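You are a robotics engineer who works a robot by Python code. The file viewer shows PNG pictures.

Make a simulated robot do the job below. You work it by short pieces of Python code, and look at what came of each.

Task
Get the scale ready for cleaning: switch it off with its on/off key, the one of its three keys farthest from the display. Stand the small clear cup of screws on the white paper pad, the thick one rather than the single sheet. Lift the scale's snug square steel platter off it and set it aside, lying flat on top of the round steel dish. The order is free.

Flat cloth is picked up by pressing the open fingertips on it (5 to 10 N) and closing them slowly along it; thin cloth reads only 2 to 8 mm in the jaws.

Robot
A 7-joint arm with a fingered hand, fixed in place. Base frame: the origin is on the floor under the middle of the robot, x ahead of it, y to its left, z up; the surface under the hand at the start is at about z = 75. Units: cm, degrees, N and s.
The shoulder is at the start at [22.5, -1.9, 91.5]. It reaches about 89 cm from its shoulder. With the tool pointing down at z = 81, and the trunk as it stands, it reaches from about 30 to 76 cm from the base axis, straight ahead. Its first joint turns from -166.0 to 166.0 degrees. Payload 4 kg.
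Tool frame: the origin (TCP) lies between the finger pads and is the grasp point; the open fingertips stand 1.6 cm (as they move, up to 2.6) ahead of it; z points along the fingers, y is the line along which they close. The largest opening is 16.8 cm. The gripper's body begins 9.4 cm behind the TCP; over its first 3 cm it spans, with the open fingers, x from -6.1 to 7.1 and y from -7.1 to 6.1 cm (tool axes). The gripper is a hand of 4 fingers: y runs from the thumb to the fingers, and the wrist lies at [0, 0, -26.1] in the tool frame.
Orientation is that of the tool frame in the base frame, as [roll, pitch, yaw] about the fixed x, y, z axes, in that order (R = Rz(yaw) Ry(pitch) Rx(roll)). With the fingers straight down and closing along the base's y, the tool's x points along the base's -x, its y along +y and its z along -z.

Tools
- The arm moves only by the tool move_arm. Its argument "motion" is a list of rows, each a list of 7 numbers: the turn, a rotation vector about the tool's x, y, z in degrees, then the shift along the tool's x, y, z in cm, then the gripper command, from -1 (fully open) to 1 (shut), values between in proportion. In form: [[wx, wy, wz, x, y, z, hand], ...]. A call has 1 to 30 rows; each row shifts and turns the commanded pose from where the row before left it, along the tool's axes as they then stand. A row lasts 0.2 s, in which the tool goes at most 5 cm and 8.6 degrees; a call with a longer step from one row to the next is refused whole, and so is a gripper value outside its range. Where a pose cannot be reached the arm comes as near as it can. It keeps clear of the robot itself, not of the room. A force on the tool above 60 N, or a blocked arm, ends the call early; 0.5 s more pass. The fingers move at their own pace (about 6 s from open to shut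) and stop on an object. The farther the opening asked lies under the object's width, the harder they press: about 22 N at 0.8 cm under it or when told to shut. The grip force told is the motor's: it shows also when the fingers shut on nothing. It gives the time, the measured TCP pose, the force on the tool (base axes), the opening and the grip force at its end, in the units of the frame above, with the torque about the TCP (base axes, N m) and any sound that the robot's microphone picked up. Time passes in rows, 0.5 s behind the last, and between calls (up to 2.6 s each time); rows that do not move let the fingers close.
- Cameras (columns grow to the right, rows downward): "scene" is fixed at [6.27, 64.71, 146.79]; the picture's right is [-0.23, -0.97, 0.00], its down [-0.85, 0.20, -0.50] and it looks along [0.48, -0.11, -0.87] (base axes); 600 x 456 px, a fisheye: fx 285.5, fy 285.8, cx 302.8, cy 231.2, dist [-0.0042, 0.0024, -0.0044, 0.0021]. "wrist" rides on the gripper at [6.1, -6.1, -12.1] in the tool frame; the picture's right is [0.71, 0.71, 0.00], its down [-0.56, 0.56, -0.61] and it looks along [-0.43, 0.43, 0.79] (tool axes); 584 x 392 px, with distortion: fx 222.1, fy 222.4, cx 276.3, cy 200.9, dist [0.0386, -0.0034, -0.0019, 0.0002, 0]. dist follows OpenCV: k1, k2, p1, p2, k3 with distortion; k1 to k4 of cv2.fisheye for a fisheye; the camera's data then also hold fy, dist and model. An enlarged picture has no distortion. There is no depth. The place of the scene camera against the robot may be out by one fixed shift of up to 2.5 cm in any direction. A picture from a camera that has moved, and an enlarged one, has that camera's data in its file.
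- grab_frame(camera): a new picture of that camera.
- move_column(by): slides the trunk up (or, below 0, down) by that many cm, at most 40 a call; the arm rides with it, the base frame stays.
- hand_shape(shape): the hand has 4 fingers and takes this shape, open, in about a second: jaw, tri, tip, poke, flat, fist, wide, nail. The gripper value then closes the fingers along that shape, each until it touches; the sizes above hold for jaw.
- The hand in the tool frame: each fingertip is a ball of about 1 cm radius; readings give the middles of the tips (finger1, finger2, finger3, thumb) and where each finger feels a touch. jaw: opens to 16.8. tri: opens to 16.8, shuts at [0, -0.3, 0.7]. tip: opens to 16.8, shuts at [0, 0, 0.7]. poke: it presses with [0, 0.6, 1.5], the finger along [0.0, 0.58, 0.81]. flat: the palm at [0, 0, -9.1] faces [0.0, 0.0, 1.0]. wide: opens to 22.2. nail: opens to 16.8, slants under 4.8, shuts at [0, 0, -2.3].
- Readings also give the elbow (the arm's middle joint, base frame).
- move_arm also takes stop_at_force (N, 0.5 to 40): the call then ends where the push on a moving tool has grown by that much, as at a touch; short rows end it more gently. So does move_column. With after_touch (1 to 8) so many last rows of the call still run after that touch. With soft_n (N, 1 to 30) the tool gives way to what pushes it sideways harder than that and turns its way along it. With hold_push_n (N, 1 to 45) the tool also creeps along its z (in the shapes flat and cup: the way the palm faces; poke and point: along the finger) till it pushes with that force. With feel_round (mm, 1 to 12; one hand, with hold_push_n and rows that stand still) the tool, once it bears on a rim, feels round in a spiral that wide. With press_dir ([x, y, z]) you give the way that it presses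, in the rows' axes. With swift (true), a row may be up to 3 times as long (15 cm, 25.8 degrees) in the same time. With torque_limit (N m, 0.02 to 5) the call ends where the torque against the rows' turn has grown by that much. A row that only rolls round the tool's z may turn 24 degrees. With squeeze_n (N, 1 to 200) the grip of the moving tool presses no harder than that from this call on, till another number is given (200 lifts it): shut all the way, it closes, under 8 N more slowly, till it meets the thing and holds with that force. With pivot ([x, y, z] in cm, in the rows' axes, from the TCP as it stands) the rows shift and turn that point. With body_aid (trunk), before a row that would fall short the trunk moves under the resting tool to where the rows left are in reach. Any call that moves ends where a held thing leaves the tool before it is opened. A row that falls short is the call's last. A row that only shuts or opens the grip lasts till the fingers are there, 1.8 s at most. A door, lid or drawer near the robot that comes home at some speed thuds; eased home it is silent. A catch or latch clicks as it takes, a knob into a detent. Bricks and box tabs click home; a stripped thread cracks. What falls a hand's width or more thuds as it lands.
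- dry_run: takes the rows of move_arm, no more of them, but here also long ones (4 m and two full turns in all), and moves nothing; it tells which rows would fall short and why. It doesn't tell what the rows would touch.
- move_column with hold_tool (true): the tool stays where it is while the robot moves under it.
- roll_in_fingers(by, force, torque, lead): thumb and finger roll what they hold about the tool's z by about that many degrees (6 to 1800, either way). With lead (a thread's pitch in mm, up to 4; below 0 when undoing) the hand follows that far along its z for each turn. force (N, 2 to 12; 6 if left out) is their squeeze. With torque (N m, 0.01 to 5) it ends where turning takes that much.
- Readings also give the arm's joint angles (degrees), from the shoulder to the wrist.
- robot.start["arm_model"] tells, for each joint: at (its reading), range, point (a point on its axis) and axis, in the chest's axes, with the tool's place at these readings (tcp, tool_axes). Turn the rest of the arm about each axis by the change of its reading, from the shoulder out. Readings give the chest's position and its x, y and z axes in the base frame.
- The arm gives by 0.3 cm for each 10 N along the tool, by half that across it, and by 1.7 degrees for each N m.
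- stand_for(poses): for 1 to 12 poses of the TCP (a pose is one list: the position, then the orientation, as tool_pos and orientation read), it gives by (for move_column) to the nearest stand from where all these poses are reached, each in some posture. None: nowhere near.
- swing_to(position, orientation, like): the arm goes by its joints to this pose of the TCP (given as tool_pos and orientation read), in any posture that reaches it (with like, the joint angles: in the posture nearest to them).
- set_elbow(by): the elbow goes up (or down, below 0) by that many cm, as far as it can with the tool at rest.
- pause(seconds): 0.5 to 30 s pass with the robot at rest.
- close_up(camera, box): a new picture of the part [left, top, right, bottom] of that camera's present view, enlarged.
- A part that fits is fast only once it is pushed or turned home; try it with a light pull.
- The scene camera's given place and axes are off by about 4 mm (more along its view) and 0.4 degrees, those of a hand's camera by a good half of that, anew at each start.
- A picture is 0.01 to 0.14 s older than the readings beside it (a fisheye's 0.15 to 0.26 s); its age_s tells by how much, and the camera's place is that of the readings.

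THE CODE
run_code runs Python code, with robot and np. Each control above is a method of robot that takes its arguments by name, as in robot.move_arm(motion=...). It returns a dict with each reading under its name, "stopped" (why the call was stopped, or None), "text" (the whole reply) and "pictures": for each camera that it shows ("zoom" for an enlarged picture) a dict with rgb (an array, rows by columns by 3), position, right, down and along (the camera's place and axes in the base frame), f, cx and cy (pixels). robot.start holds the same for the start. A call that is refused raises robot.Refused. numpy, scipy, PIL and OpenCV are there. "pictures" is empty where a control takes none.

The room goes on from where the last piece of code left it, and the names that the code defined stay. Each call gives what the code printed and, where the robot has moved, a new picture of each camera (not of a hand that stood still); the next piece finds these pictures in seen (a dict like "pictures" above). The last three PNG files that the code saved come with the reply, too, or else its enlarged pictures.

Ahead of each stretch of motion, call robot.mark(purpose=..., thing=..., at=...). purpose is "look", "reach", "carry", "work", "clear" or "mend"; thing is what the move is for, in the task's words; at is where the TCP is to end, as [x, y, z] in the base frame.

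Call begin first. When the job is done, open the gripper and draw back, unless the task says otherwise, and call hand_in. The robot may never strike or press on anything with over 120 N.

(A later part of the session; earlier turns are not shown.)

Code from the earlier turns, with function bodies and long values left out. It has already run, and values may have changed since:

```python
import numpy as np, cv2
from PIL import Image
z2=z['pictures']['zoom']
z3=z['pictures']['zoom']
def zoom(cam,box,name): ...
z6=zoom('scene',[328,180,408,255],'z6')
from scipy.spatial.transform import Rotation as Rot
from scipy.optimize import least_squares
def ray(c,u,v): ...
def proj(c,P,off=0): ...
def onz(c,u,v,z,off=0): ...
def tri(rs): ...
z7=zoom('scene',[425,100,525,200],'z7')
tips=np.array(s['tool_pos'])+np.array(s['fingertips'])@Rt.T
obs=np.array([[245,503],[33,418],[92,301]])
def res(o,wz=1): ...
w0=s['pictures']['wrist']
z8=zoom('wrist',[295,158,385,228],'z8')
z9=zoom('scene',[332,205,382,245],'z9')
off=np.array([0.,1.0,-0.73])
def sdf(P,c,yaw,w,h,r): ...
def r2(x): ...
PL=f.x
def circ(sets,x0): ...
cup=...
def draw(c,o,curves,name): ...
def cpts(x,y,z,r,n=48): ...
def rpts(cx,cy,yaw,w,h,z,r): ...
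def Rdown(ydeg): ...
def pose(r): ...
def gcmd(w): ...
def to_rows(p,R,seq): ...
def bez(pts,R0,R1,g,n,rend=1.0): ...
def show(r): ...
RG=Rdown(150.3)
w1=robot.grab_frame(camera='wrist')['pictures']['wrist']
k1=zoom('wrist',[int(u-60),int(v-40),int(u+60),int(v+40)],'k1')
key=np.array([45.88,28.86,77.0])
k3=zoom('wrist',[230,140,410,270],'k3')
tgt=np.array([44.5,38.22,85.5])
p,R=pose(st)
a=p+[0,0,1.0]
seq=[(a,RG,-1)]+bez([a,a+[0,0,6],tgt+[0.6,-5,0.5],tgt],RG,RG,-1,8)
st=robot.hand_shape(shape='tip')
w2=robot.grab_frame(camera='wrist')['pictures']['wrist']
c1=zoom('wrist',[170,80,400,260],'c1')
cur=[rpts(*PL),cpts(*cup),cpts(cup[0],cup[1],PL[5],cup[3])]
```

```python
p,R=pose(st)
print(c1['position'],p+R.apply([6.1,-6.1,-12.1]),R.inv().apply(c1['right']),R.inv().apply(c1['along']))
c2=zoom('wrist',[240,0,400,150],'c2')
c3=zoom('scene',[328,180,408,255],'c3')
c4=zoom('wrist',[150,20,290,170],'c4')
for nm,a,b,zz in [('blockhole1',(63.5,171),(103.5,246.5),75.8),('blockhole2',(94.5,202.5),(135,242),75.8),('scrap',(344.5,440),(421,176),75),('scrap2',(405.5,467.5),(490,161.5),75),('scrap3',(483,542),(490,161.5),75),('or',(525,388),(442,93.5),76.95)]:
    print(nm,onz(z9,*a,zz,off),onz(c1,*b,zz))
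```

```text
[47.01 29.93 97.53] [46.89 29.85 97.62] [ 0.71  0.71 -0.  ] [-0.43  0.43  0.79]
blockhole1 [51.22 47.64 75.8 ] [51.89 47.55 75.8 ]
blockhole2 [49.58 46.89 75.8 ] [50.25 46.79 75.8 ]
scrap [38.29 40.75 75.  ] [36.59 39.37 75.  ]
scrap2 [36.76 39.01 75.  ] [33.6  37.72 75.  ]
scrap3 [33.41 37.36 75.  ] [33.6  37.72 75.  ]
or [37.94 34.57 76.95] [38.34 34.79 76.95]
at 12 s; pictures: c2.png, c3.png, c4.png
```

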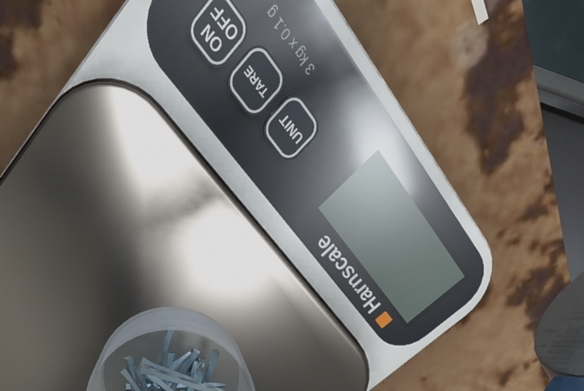

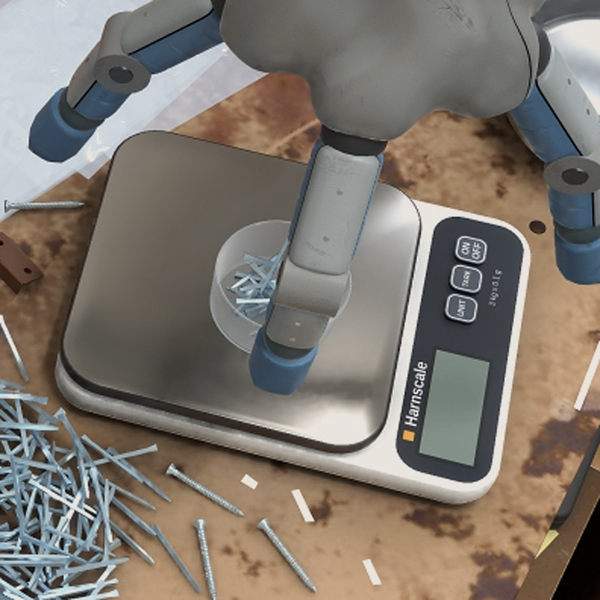

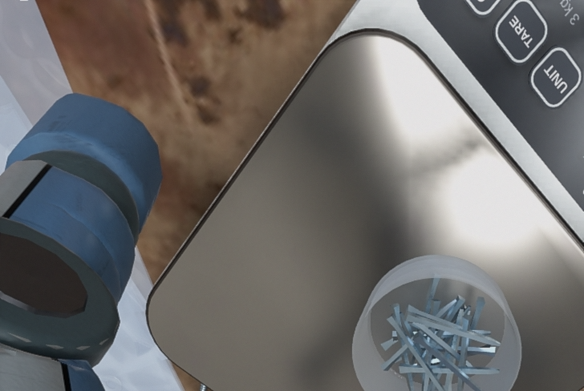

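```python
g=robot.grab_frame(camera='wrist');print(g['text']);print({k:v for k,v in g['pictures']['wrist'].items() if k!='rgb'})
print({k:v for k,v in c1.items() if k!='rgb'});print({k:v for k,v in c2.items() if k!='rgb'})
p,R=pose(st);tp=p+R.apply(st['fingertips'])
def ball(c,P,o=0,r=0.95):
    d=P-(c['position']+o);d/=np.linalg.norm(d);a=np.cross(d,[1,0,0]);a/=np.linalg.norm(a);b=np.cross(d,a)
    t=np.linspace(0,2*np.pi,60);return np.r_[[P],P+r*(np.outer(np.cos(t),a)+np.outer(np.sin(t),b))]
c5=zoom('scene',[328,170,420,245],'c5')
draw(c5,off,[ball(c5,P,off) for P in tp],'a')
draw(w2,0,[ball(w2,P) for P in tp],'b')
draw(w0,0,[ball(w0,P) for P in tips],'c')
```

```text
taken
{'position': array([47.01, 29.93, 97.53]), 'right': array([-0.97, -0.26,  0.  ]), 'down': array([-0.21,  0.76,  0.61]), 'along': array([-0.16,  0.59, -0.79]), 'f': 222.1, 'cx': 276.3, 'cy': 200.9, 'fy': 222.4, 'dist': array([ 0.04, -0.  , -0.  ,  0.  ,  0.  ]), 'model': 'radial', 'age_s': 0.027}
{'position': array([47.01, 29.93, 97.53]), 'right': array([-0.97, -0.26,  0.  ]), 'down': array([-0.21,  0.76,  0.61]), 'along': array([-0.16,  0.59, -0.79]), 'f': 488.4, 'cx': 273.5, 'cy': 261.7, 'age_s': 0.027}
{'position': array([47.01, 29.93, 97.53]), 'right': array([-0.97, -0.26,  0.  ]), 'down': array([-0.21,  0.76,  0.61]), 'along': array([-0.16,  0.59, -0.79]), 'f': 602.9, 'cx': 175.4, 'cy': 527.0, 'age_s': 0.027}
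at 12 s; pictures: a.png, b.png, c.png
```

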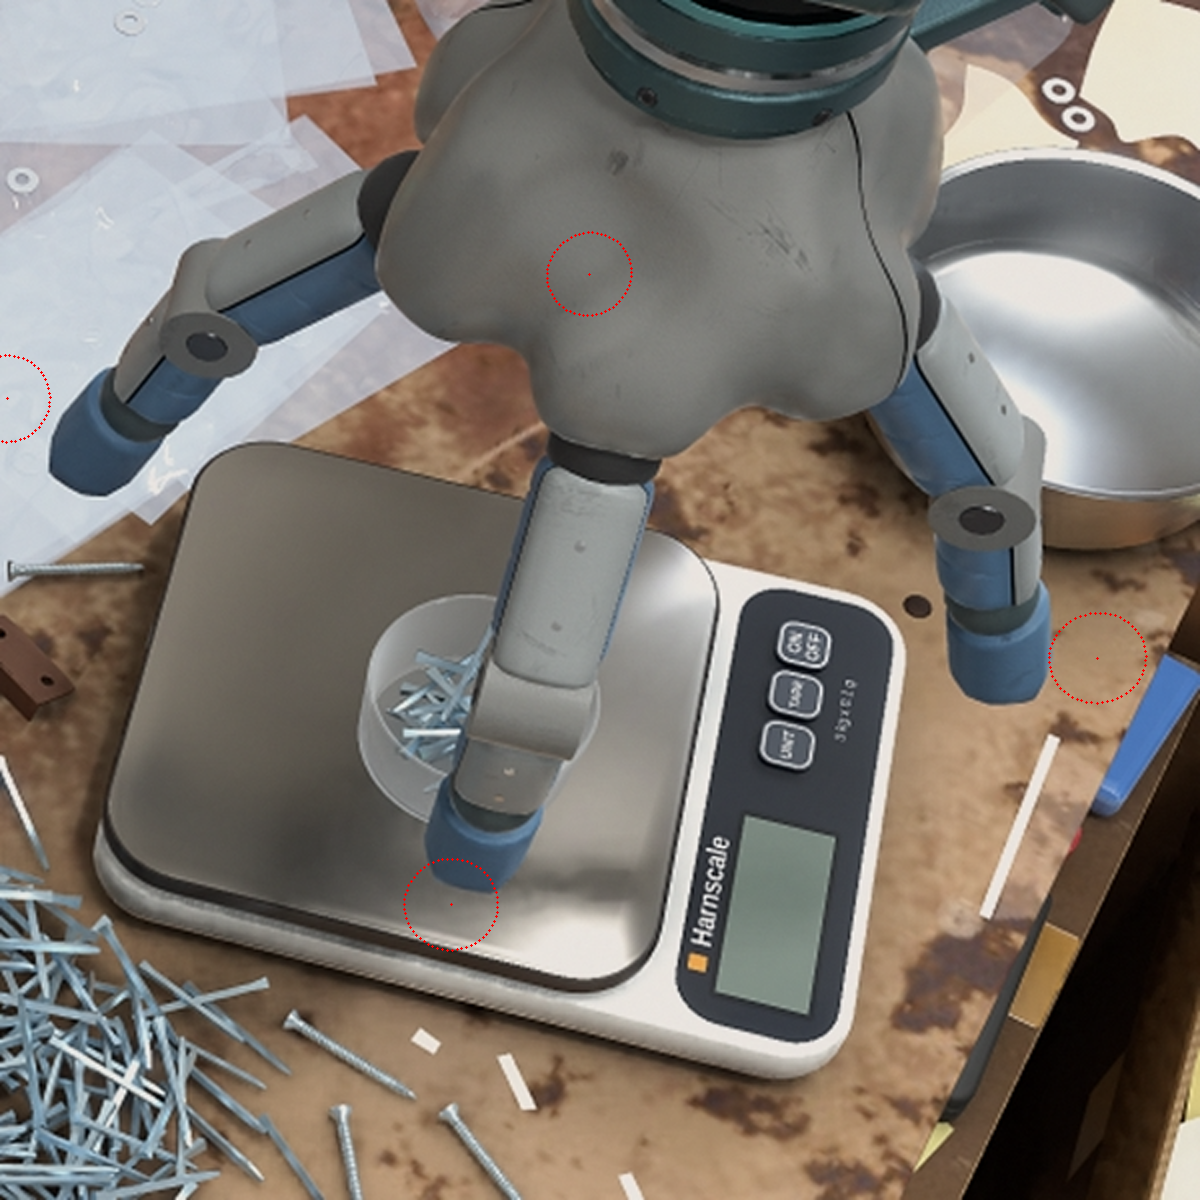

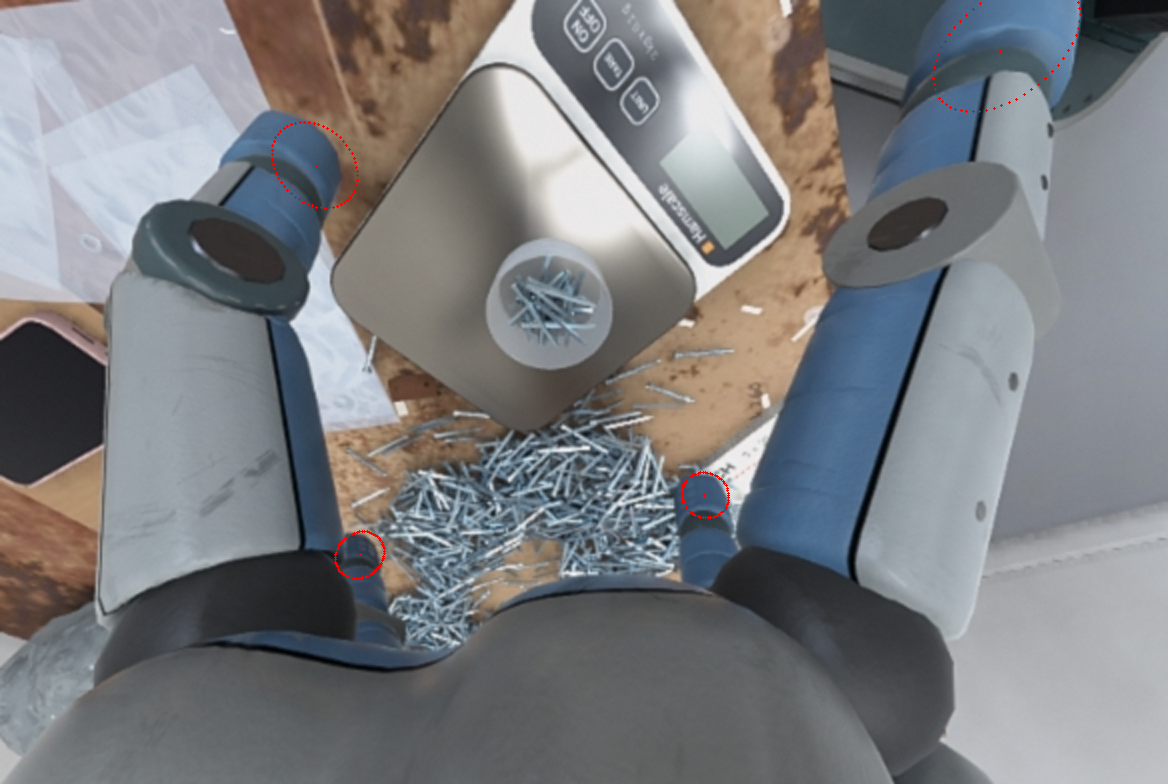

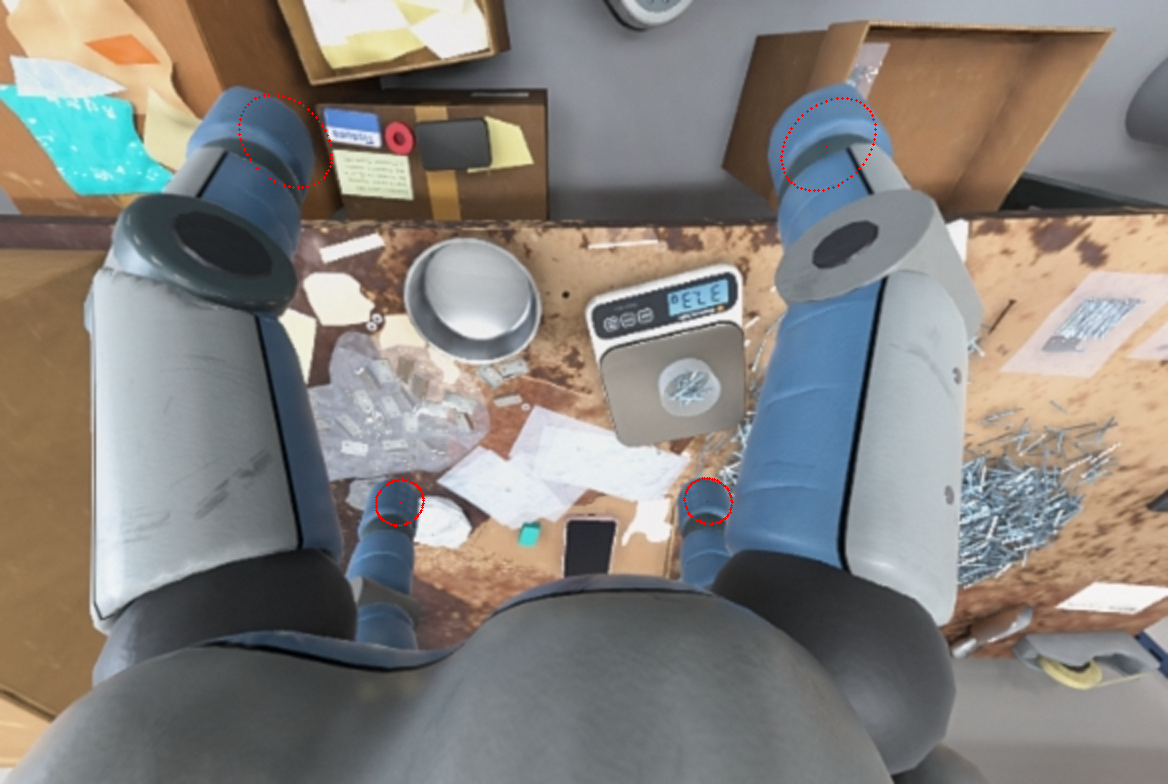

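```python
tgt=np.array([44.48,38.3,81.2])
robot.mark(purpose='reach',thing="the small clear cup of screws",at=list(map(float,tgt)))
p0=np.array([44.5,38.22,85.5])
p,R=pose(st)
st=robot.move_arm(motion=to_rows(p,R,bez([p,tgt+[0,0,2],tgt],R,RG,gcmd(8),13)));show(st)
w3=robot.grab_frame(camera='wrist')['pictures']['wrist']
d1=zoom('wrist',[170,100,400,280],'d1')
p,R=pose(st);tp=p+R.apply(st['fingertips']);st3=st
d2=zoom('scene',[328,170,420,255],'d2')
draw(d1,0,cur+[ball(d1,P) for P in tp],'a')
draw(d2,off,[ball(d2,P,off) for P in tp],'b')
```

```text
clock: 14.7
tool_pos: [44.35, 38.34, 81.19]
orientation: [180.0, 0.3, -119.7]
ft_force: [-0.2, -0.1, 0.4]
wrist_torque: [0.03, 0.01, 0.01]
gripper_width: 7.9
finger_force: 0.1
shape: tip
fingertips: [[12.4, 0.02, -1.29], [0.09, 4.91, 0.7], [-12.42, -0.03, -1.38], [-0.01, -4.92, 0.65]]
joint angles: [-7.8, -50.9, 30.4, 93.4, 0.0, 55.9, -91.6]
elbow: [30.86, 16.16, 120.41]
joints allow a turn about the tool's z of: [280.0, -80.0]
trunk travel left (down, up): [-47.9, 11.1]
chest position: [0.05, -0.06, 99.52]
chest axes: [[1.0, 0.0, 0.0], [0.0, 1.0, 0.0001], [0.0, -0.0001, 1.0]]
at 15 s; pictures: scene, wrist, d2.png, a.png, b.png
```

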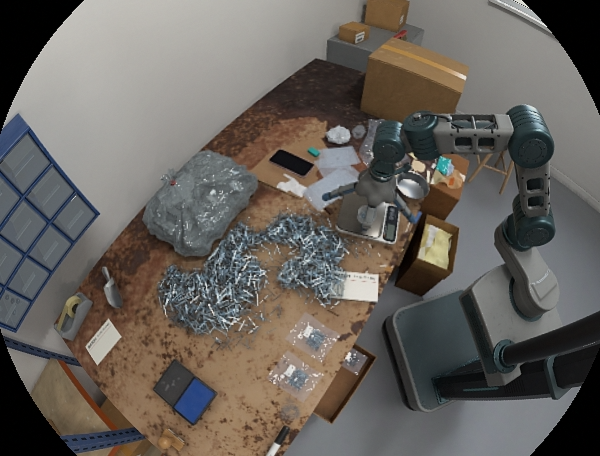

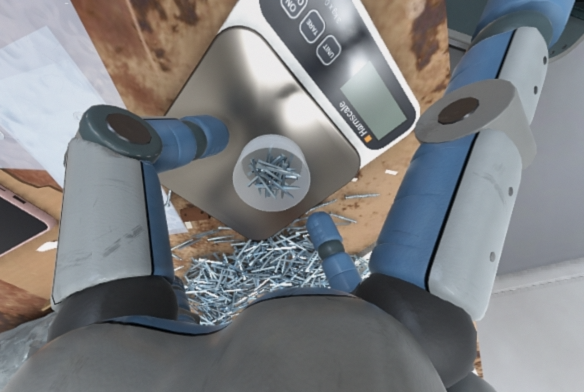

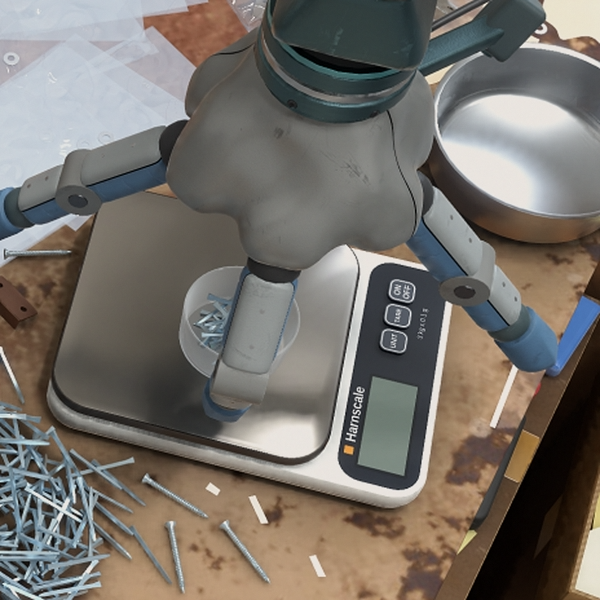

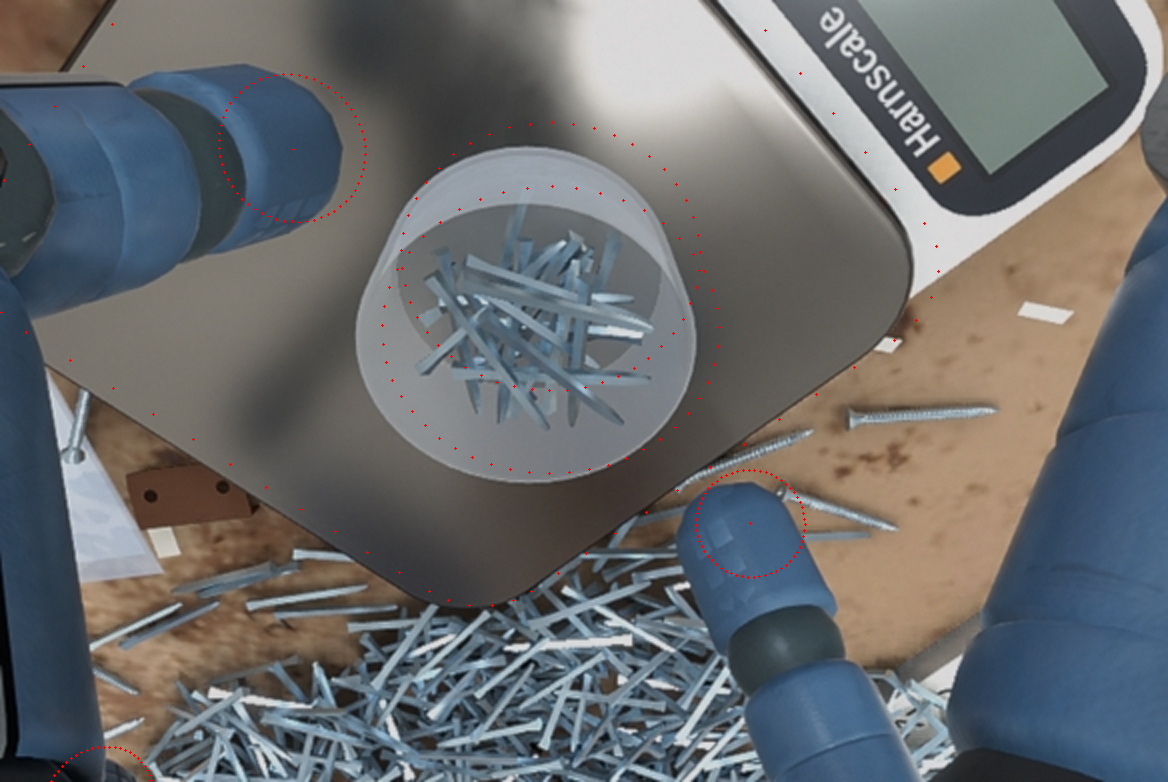

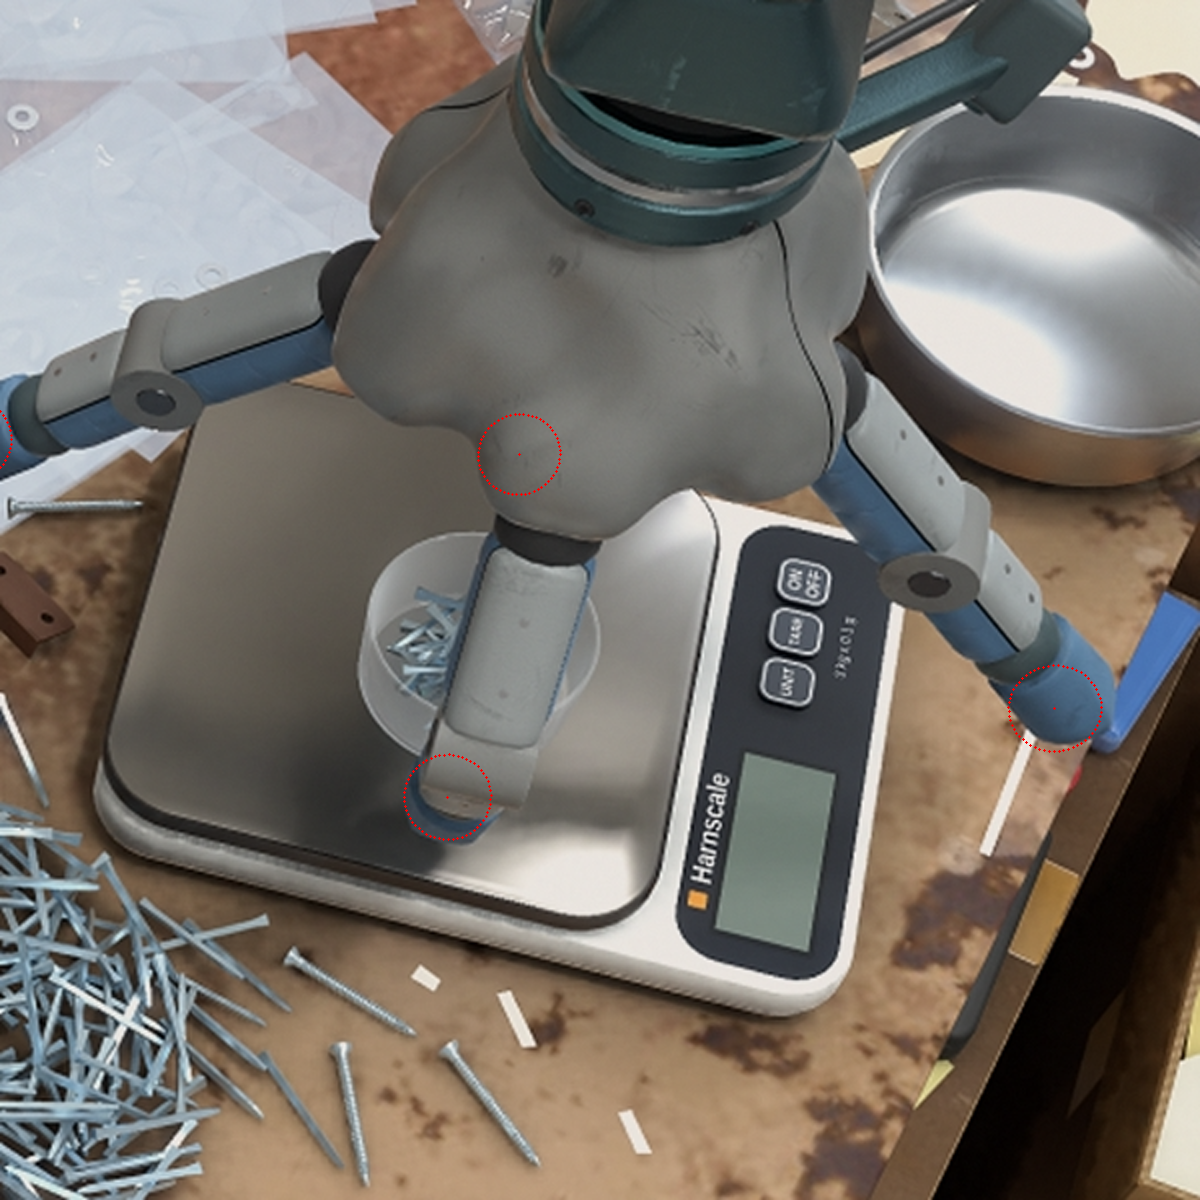

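```python
tgt=np.array([44.46,38.22,79.95])
robot.mark(purpose='reach',thing="the small clear cup of screws",at=list(map(float,tgt)))
p,R=pose(st)
print(robot.dry_run(motion=[[0,0,0,0,0,0,gcmd(8)]])['text'], p+R.apply(st['fingertips']))
seq=bez([p,tgt],R,RG,gcmd(7),4)+[(tgt,RG,1)]*2
st=robot.move_arm(motion=to_rows(p,R,seq),squeeze_n=6);show(st)
e1=zoom('wrist',[170,100,400,280],'e1')
```

```text
every row is in reach
fingertips at the last pose, as now bent (base frame): [[38.3, 27.6, 82.5], [40.2, 40.8, 80.5], [50.6, 49.2, 82.5], [48.7, 36.0, 80.5]] [[38.19 27.57 82.42]
 [40.04 40.7  80.49]
 [50.53 49.11 82.64]
 [48.63 35.91 80.54]]
clock: 17.3
tool_pos: [44.51, 38.34, 80.0]
orientation: [-179.9, -0.4, -119.7]
ft_force: [0.5, -0.6, -0.4]
mean force: [-0.28, 0.16, -0.15]
wrist_torque: [0.05, -0.02, 0.0]
gripper_width: 5.1
finger_force: 5.9
shape: tip
fingertips: [[11.25, -0.04, -0.26], [0.04, 3.44, 0.49], [-11.11, 0.03, -0.21], [-0.04, -3.23, 0.54]]
touch: [-, [0.09, 2.81, 0.65], -, [-0.05, -2.4, 0.68]]
joint angles: [-7.9, -50.7, 32.0, 93.6, 0.3, 54.7, -91.9]
elbow: [31.46, 16.78, 119.93]
joints allow a turn about the tool's z of: [280.0, -80.0]
trunk travel left (down, up): [-47.9, 11.1]
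chest position: [0.05, -0.04, 99.52]
chest axes: [[1.0, 0.0, -0.0001], [0.0, 1.0, -0.0002], [0.0001, 0.0002, 1.0]]
at 17 s; pictures: scene, wrist, e1.png
```

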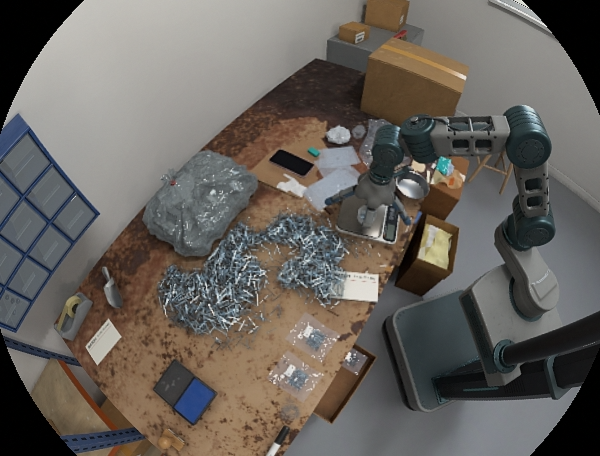

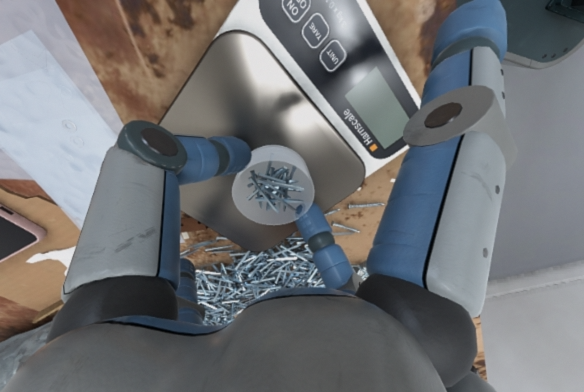

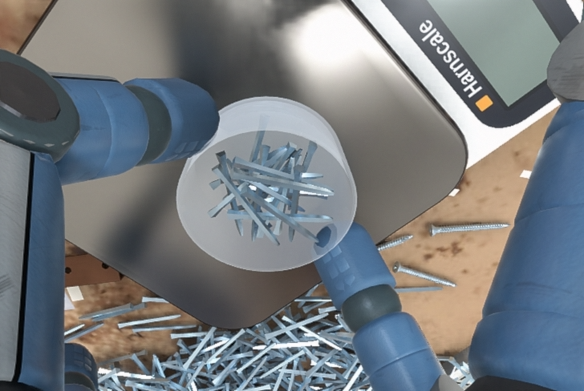

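```python
def ortho(c,o,z,x0=14,x1=46,y0=32,y1=64,k=18):
    xs,ys=np.meshgrid(np.linspace(x0,x1,(x1-x0)*k),np.linspace(y1,y0,(y1-y0)*k))
    uv=proj(c,np.stack([xs.ravel(),ys.ravel(),np.full(xs.size,z)],1),o).astype('f4')
    return cv2.remap(np.ascontiguousarray(c['rgb']),uv[:,0].reshape(xs.shape),uv[:,1].reshape(xs.shape),cv2.INTER_LINEAR)
h1=robot.close_up(camera='scene',box=[270,220,400,330])['pictures']['zoom']
im=ortho(h1,off,76.2,k=30)
padc=np.array([25.7,45.5])
def px(x,y,k=30):return (int((x-14)*k),int((64-y)*k))
cv2.circle(im,px(*padc),int(2.6*30),(255,0,0),1)
for ang,col in((60.3,(255,0,0)),(105,(0,255,0))):
    for da,rr in((0,11.2),(180,11.2),(90,4.3),(270,4.3),(0,12.4),(180,12.4)):
        a=np.radians(ang+da);cv2.circle(im,px(*(padc+rr*np.array([np.cos(a),np.sin(a)]))),30,col,2)
Image.fromarray(im).save('a.png')
for (x0,y0) in [(34,48),(38,48),(36,52),(40,52),(36,56)]:
    sc=[]
    for z in np.arange(75,79.1,.2):
        A=ortho(h1,off,z,x0-1,x0+5,y0-1,y0+5).mean(2).astype('f4');B=ortho(c1,c1['right']*.35,z,x0,x0+4,y0,y0+4).mean(2).astype('f4')
        m=cv2.matchTemplate(A,B,cv2.TM_CCOEFF_NORMED)[13:24,13:24];sc.append((round(float(m.max()),2),round(z,1)))
    print(x0,y0,sorted(sc)[-3:])
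```

```text
34 48 [(0.13, np.float64(76.8)), (0.14, np.float64(76.6)), (0.14, np.float64(77.4))]
38 48 [(0.2, np.float64(76.6)), (0.21, np.float64(76.8)), (0.21, np.float64(77.0))]
36 52 [(0.11, np.float64(77.0)), (0.14, np.float64(76.6)), (0.15, np.float64(76.8))]
40 52 [(0.13, np.float64(76.6)), (0.13, np.float64(77.2)), (0.14, np.float64(77.0))]
36 56 [(1.0, np.float64(78.6)), (1.0, np.float64(78.8)), (1.0, np.float64(79.0))]
at 17 s; pictures: a.png
```

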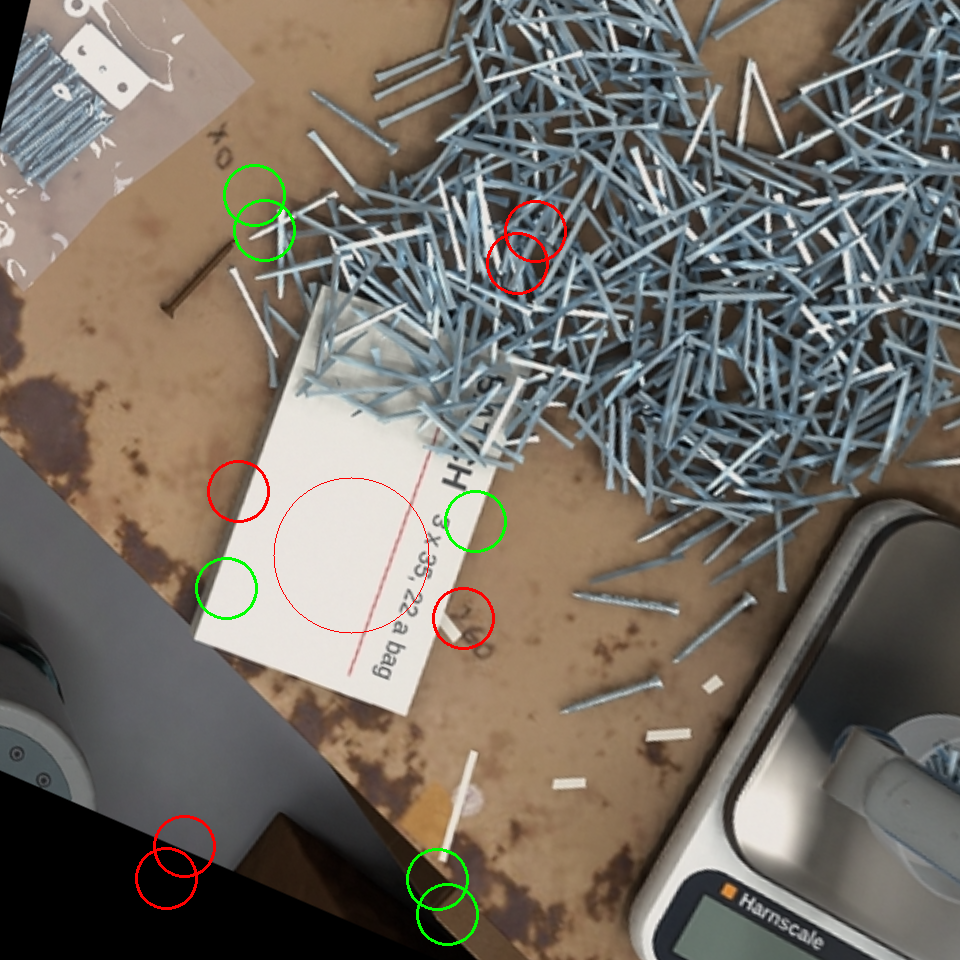

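```python
RP=Rdown(195)
tgt=np.array([25.7,45.6,80.5])
robot.mark(purpose='carry',thing="the small clear cup of screws",at=[25.7,45.6,78.2])
p,R=pose(st)
seq=[(p+[0,0,0.4],R,1),(p+[0,0,1.1],R,1)]
a=seq[-1][0]
seq+=bez([a,a+[0,0,6.5],tgt+[0,0,7],tgt],R,RP,1,20,0.92)
rows=to_rows(p,R,seq)
print(robot.dry_run(motion=rows)['text'])
st=robot.move_arm(motion=rows);show(st)
f1=zoom('wrist',[170,100,400,280],'f1')
f2=zoom('scene',[310,220,420,330],'f2')
```

```text
every row is in reach
fingertips at the last pose, as now bent (base frame): [[28.6, 34.7, 80.8], [22.3, 44.6, 80.0], [22.8, 56.2, 80.8], [28.8, 46.3, 80.0]]
clock: 22.1
tool_pos: [25.71, 45.61, 80.6]
orientation: [179.7, 0.1, -74.9]
ft_force: [0.7, 0.2, -0.4]
wrist_torque: [-0.02, 0.01, -0.01]
gripper_width: 4.94
finger_force: 5.9
shape: tip
fingertips: [[10.22, 0.06, 0.42], [0.04, 3.44, 0.49], [-10.86, -0.05, -0.01], [-0.05, -3.25, 0.68]]
touch: [-, [0.05, 2.83, 0.61], -, [-0.09, -2.58, 0.6]]
joint angles: [-18.2, -66.0, 27.9, 99.1, -0.3, 53.0, -110.5]
elbow: [23.29, 20.87, 120.98]
joints allow a turn about the tool's z of: [290.0, -60.0]
trunk travel left (down, up): [-47.9, 11.1]
chest position: [0.05, -0.03, 99.52]
chest axes: [[1.0, 0.0, 0.0], [0.0, 1.0, -0.0003], [0.0, 0.0003, 1.0]]
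at 22 s; pictures: scene, wrist, f1.png, f2.png
```

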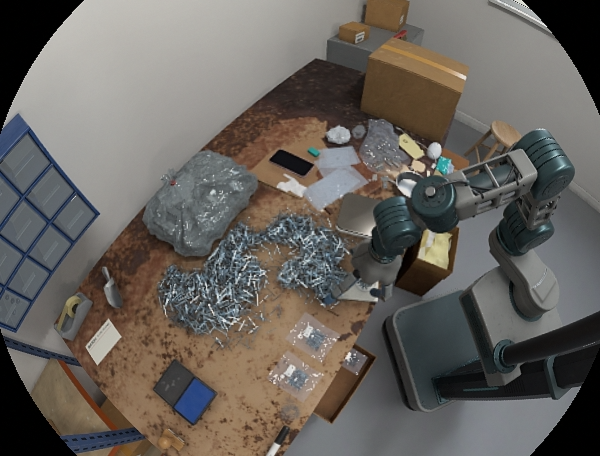

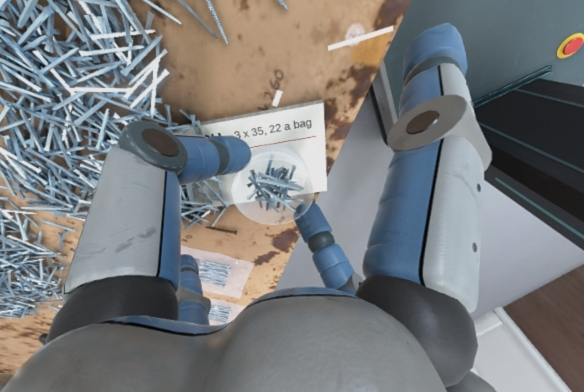

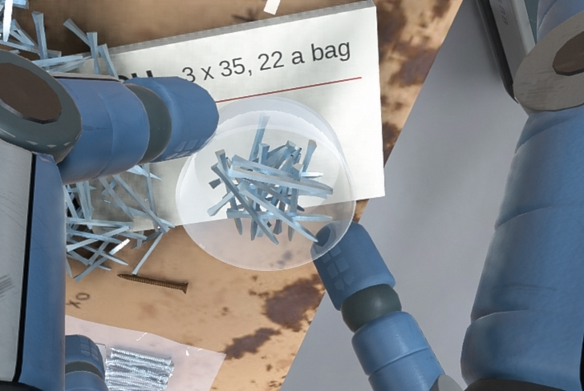

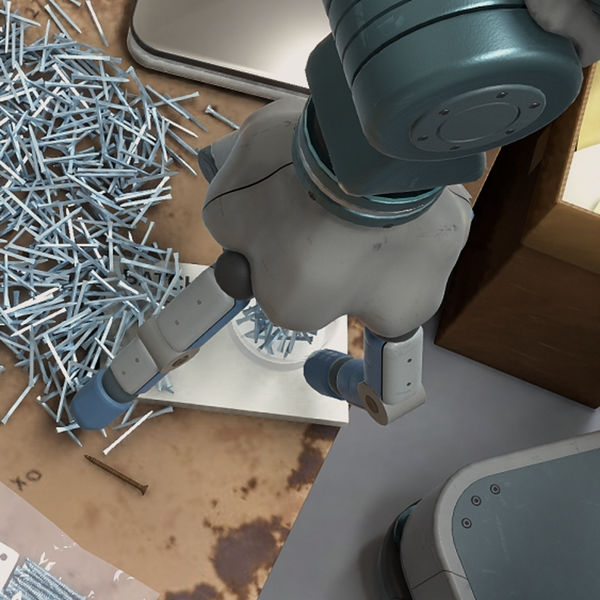

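```python
wo=lambda c:c['right']*0.3-c['down']*0.12
for a,b in [((376,6),(364,236)),((385,196),(367,366)),((361,78),(355,272))]:
    print(tri([(f1['position']+wo(f1),ray(f1,*a)),(z3['position']+off,ray(z3,*b))]),onz(f1,*a,76,wo(f1)))
st_pad=st
draw(f1,wo(f1),[cpts(25.6,45.6,76,2.45),cpts(25.6,45.6,78.4,2.45)],'a')
```

```text
(array([27.69, 40.14, 75.79]), [0.12, 0.12]) [27.82 40.25 76.  ]
(array([20.54, 42.7 , 75.88]), [0.14, 0.14]) [20.71 42.81 76.  ]
(array([25.75, 41.49, 75.93]), [0.17, 0.17]) [25.86 41.63 76.  ]
at 22 s; pictures: a.png
```

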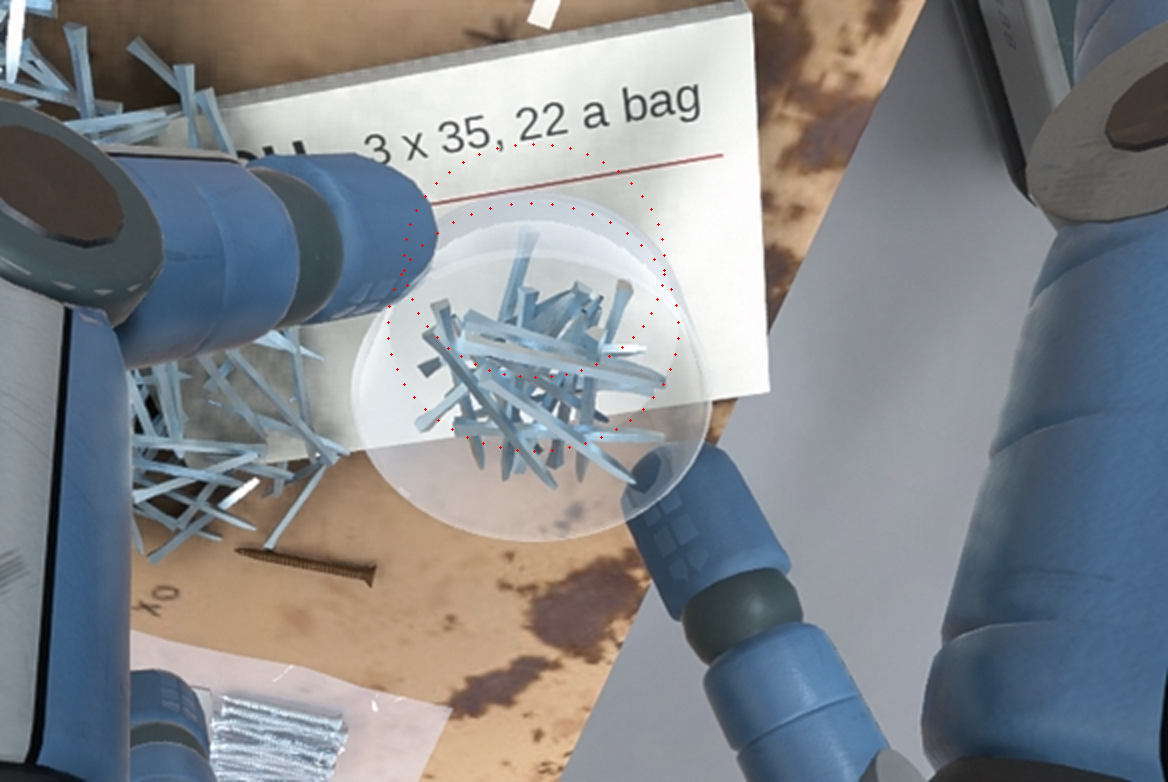

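```python
robot.mark(purpose='carry',thing="the small clear cup of screws",at=[25.75,45.65,78.1])
p,R=pose(st)
a=np.array([25.75,45.65,78.8])
seq=bez([p,a],R,RP,1,4)+[(a-[0,0,0.15*i],RP,1) for i in range(1,9)]
st=robot.move_arm(motion=to_rows(p,R,seq),stop_at_force=2.5);show(st)
f1=zoom('wrist',[170,100,400,280],'f1')
```

```text
clock: 24.7
tool_pos: [25.67, 45.5, 78.29]
orientation: [179.8, 0.1, -74.9]
ft_force: [-0.1, -0.4, 1.1]
wrist_torque: [0.04, -0.03, -0.03]
gripper_width: 4.94
finger_force: 6.0
shape: tip
fingertips: [[10.22, 0.06, 0.42], [0.04, 3.44, 0.49], [-10.86, -0.05, -0.01], [-0.05, -3.25, 0.68]]
touch: [-, [0.1, 2.86, 0.63], -, [-0.1, -2.57, 0.66]]
joint angles: [-18.1, -66.2, 30.6, 100.0, -0.3, 49.3, -110.5]
elbow: [23.48, 21.69, 120.41]
joints allow a turn about the tool's z of: [290.0, -60.0]
trunk travel left (down, up): [-47.9, 11.1]
chest position: [0.05, -0.04, 99.52]
chest axes: [[1.0, 0.0, 0.0], [0.0, 1.0, -0.0001], [0.0, 0.0001, 1.0]]
stopped in row 10: the force on the tool changed by as much as was asked; the commanded pose now lies on the row's line, as far along as the tool got
at 25 s; pictures: scene, wrist, f1.png
```

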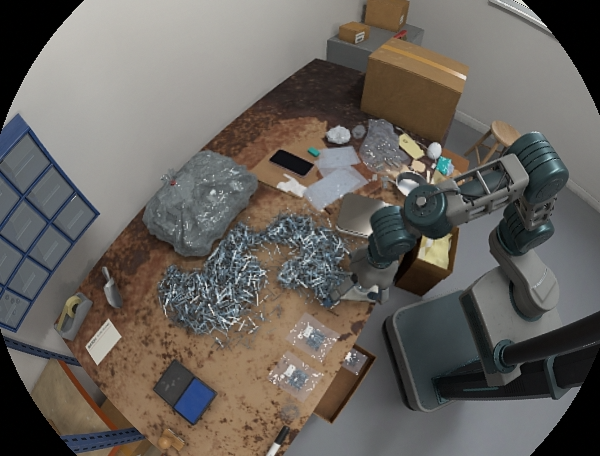

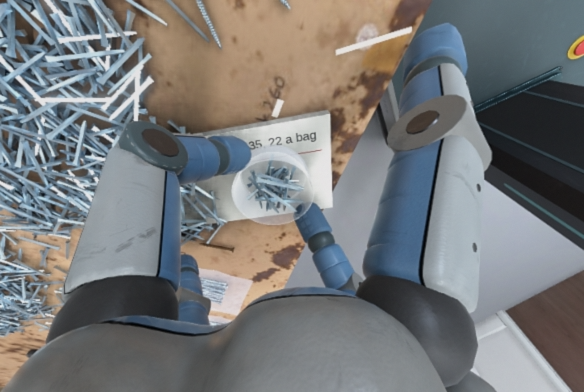

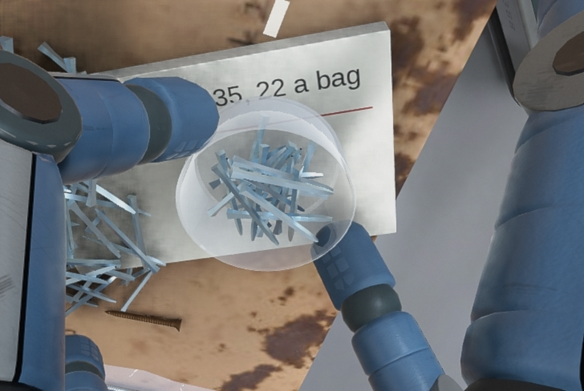

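```python
p,R=pose(st)
robot.mark(purpose='clear',thing="the small clear cup of screws",at=list(map(float,p)))
st=robot.move_arm(motion=[[0,0,0,0,0,0,gcmd(7.4)]]);print(st['gripper_width'],st['fingertips'],st.get('touch'))
if st['gripper_width']>6.5:
    tgt=np.array([46.0,38.85,83.5])
    robot.mark(purpose='reach',thing="the scale's square steel platter",at=list(map(float,tgt)))
    p,R=pose(st)
    seq=[(p+[0,0,h],R,gcmd(7.4)) for h in (0.6,1.7,3.0)]
    a=seq[-1][0]
    seq+=bez([a,a+[0,0,5],tgt+[-2,1,4],tgt],R,RG,gcmd(15.2),15,0.9)
    st=robot.move_arm(motion=to_rows(p,R,seq),squeeze_n=200);show(st)
    st4=st;w4=robot.grab_frame(camera='wrist')['pictures']['wrist']
    g1=zoom('wrist',[150,10,410,240],'g1')
    g2=zoom('scene',[322,262,385,312],'g2')
    g3=zoom('scene',[328,180,408,255],'g3')
```

```text
7.4 [[12.21, -0.04, -1.14], [0.04, 4.57, 0.6], [-12.34, -0.01, -1.19], [0.04, -4.57, 0.73]] None
clock: 30.1
tool_pos: [46.08, 38.87, 83.47]
orientation: [-179.6, 0.1, -119.7]
ft_force: [-0.2, 0.4, 0.7]
wrist_torque: [-0.01, -0.01, -0.02]
gripper_width: 15.24
finger_force: 0.1
shape: tip
fingertips: [[12.41, 0.01, -1.24], [-0.04, 8.59, 0.69], [-12.44, 0.05, -1.21], [-0.06, -8.52, 0.63]]
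joint angles: [-10.3, -46.4, 29.8, 89.3, 0.5, 60.7, -93.9]
elbow: [31.37, 16.5, 120.55]
joints allow a turn about the tool's z of: [280.0, -80.0]
trunk travel left (down, up): [-47.9, 11.1]
chest position: [0.06, -0.04, 99.52]
chest axes: [[1.0, 0.0, -0.0001], [0.0, 1.0, -0.0001], [0.0001, 0.0001, 1.0]]
at 30 s; pictures: scene, wrist, g1.png, g2.png, g3.png
```

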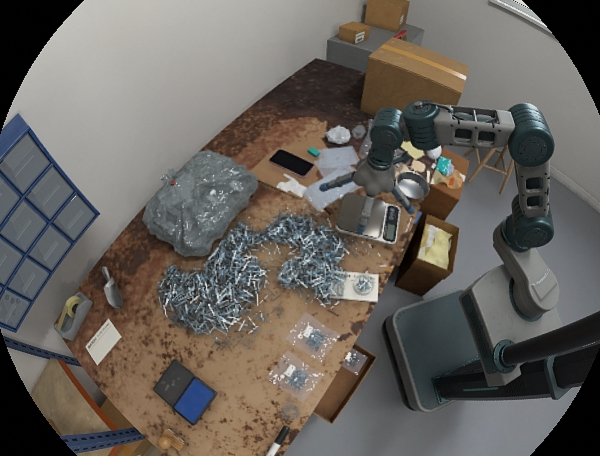

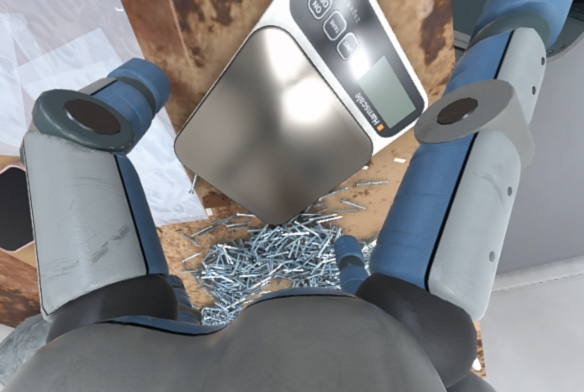

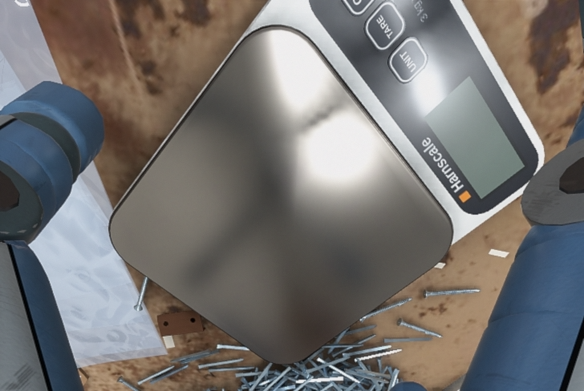

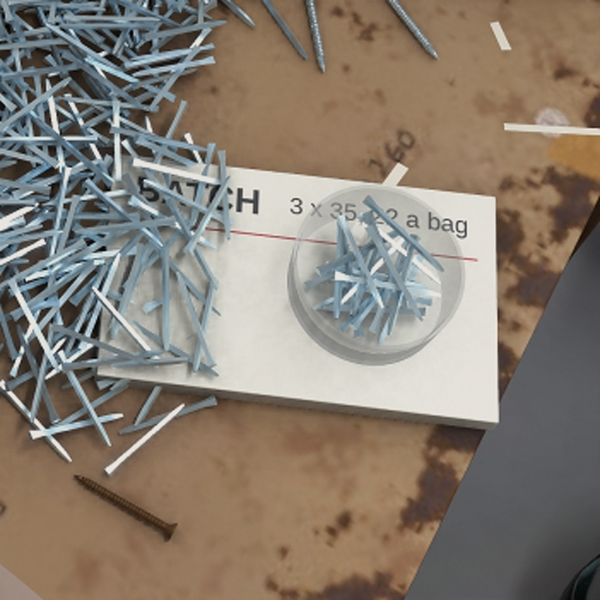

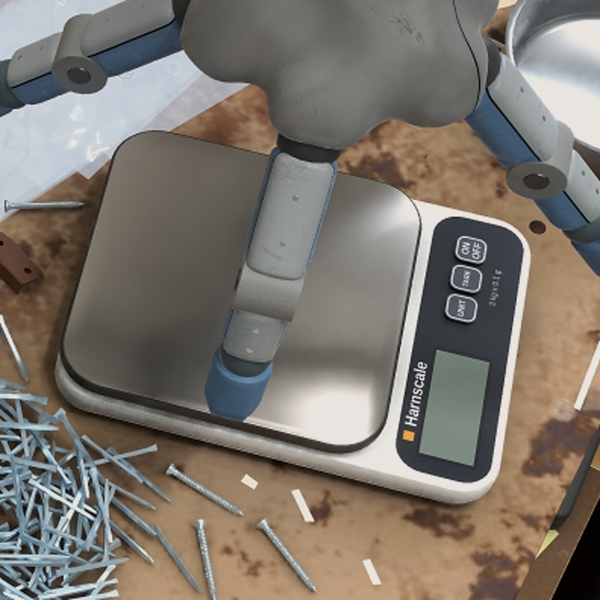

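```python
V={'z6':(z6,'s'),'z9':(z9,'s'),'z2':(z2,0),'z8':(z8,0),'k1':(k1,1),'w1':(w1,1),'k3':(k3,2),'c1':(c1,3),'c2':(c2,3),'d1':(d1,4),'e1':(e1,5),'g1':(g1,6)}
O={'on':dict(z6=(471,249),z2=(184,135.5),k1=(283,198),c2=(219,31)),
'tare':dict(z6=(466,278.5),z2=(215,128.5),c2=(256,80),g1=(386,25.5)),
'unit':dict(z6=(460.5,308.5),z2=(246.5,122),c2=(292,127.5),g1=(408,60)),
'or':dict(z6=(409,436),z2=(385,109),c2=(384,319.5),k3=(355.5,326),d1=(472.5,83.5),e1=(484,103.5),g1=(465.5,197)),
'd1':dict(z6=(439,349),z2=(293,122),c2=(318,207),k3=(279,245),g1=(424,118)),
'd2':dict(z6=(489,358),z2=(288,81),c2=(379,150),g1=(468,76)),
'd3':dict(z6=(474,466),z2=(397,54),c2=(464,277),g1=(526,163),d1=(554,41)),
'd4':dict(z6=(420,453),z2=(399,97),c2=(406,322),k3=(382,329),g1=(482,199),d1=(496,86.5),e1=(508,106)),
'hole':dict(z6=(537.5,227.5),z2=(98.5,82.5),w1=(272,99.5)),
'b1':dict(z9=(63.5,171),c1=(103.5,246.5),d1=(75.3,247.7),g1=(168,323)),
'b2':dict(z9=(94.5,202.5),c1=(135,242),d1=(111.3,243.3),g1=(193,320)),
's3':dict(z9=(483,542),c1=(490,161.5),d1=(522.5,156.3),g1=(498.5,253))}
def cal(c,k,x):
    c=dict(c);M=np.stack([c['right'],c['down'],c['along']],1)
    if k=='s': t=x[0:3];r=x[3:6]
    else:
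        e=x[12+6*k:18+6*k] if k is not None else np.zeros(6)
        t=M@(x[6:9]+e[:3]);r=x[9:12]+e[3:]
    M=M@Rot.from_rotvec(r,degrees=True).as_matrix()
    c['position']=c['position']+t;c['right'],c['down'],c['along']=M.T;return c
names=list(O);N0=12+42
x0=np.r_[off,np.zeros(N0-3),np.ravel([tri([(V[v][0]['position']+(off if V[v][1]=='s' else 0),ray(V[v][0],*uv)) for v,uv in O[n].items()])[0] for n in names])]
p3,R3=pose(st3);tp3=p3+R3.apply(st3['fingertips'])
def rb(x):
    cs={v:cal(c,k,x) for v,(c,k) in V.items()};r=[]
    for i,n in enumerate(names):
        for v,uv in O[n].items(): r+=list((proj(cs[v],x[N0+3*i:N0+3*i+3])[0]-uv)/1.0)
    r+=list(x[3:6]/.4)+list(x[6:9]/.25)+list(x[9:12]/.25)
    for k in range(7): r+=list(x[12+6*k:15+6*k]/.07)+list(x[15+6*k:18+6*k]/.12)
    r+=list(((proj(cal(z7,'s',x),tips[:3])-obs)/4).ravel())
    r+=list(((proj(cs['d1'],tp3[[1,3]])-np.array([[733,535],[268,145]])/2)/3).ravel())
    return r
f=least_squares(rb,x0,loss='soft_l1');xc=f.x
print(xc[:12],np.sqrt(np.mean(f.fun**2)));print(xc[12:N0].reshape(-1,6))
for i,n in enumerate(names):print(n,xc[N0+3*i:N0+3*i+3])
g4=zoom('wrist',[225,0,325,70],'g4')
g5=zoom('wrist',[330,100,430,180],'g5')
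g6=zoom('scene',[362,222,402,250],'g6')
```

```text
[-0.25  1.3  -0.44  0.07 -0.08  0.13  0.28  0.02  0.13  0.01 -0.07 -0.04] 0.5744243223580439
[[-0.02  0.   -0.    0.01 -0.03  0.02]
 [-0.06  0.07  0.01 -0.05 -0.05 -0.01]
 [ 0.04 -0.04 -0.    0.04  0.04 -0.02]
 [ 0.08  0.03  0.   -0.03  0.12 -0.01]
 [ 0.02 -0.03 -0.03  0.05  0.01  0.01]
 [ 0.01 -0.   -0.01  0.    0.01  0.  ]
 [-0.06 -0.    0.04 -0.01 -0.13 -0.  ]]
on [45.67 29.03 76.97]
tare [44.37 29.76 76.97]
unit [43.04 30.52 76.96]
or [37.92 34.81 76.86]
d1 [41.46 32.2  76.91]
d2 [40.44 30.36 76.98]
d3 [36.05 32.79 76.84]
d4 [37.11 34.68 76.88]
hole [47.26 24.71 75.01]
b1 [51.53 47.82 75.41]
b2 [49.88 47.07 75.41]
s3 [33.31 37.68 75.08]
at 30 s; pictures: g4.png, g5.png, g6.png
```

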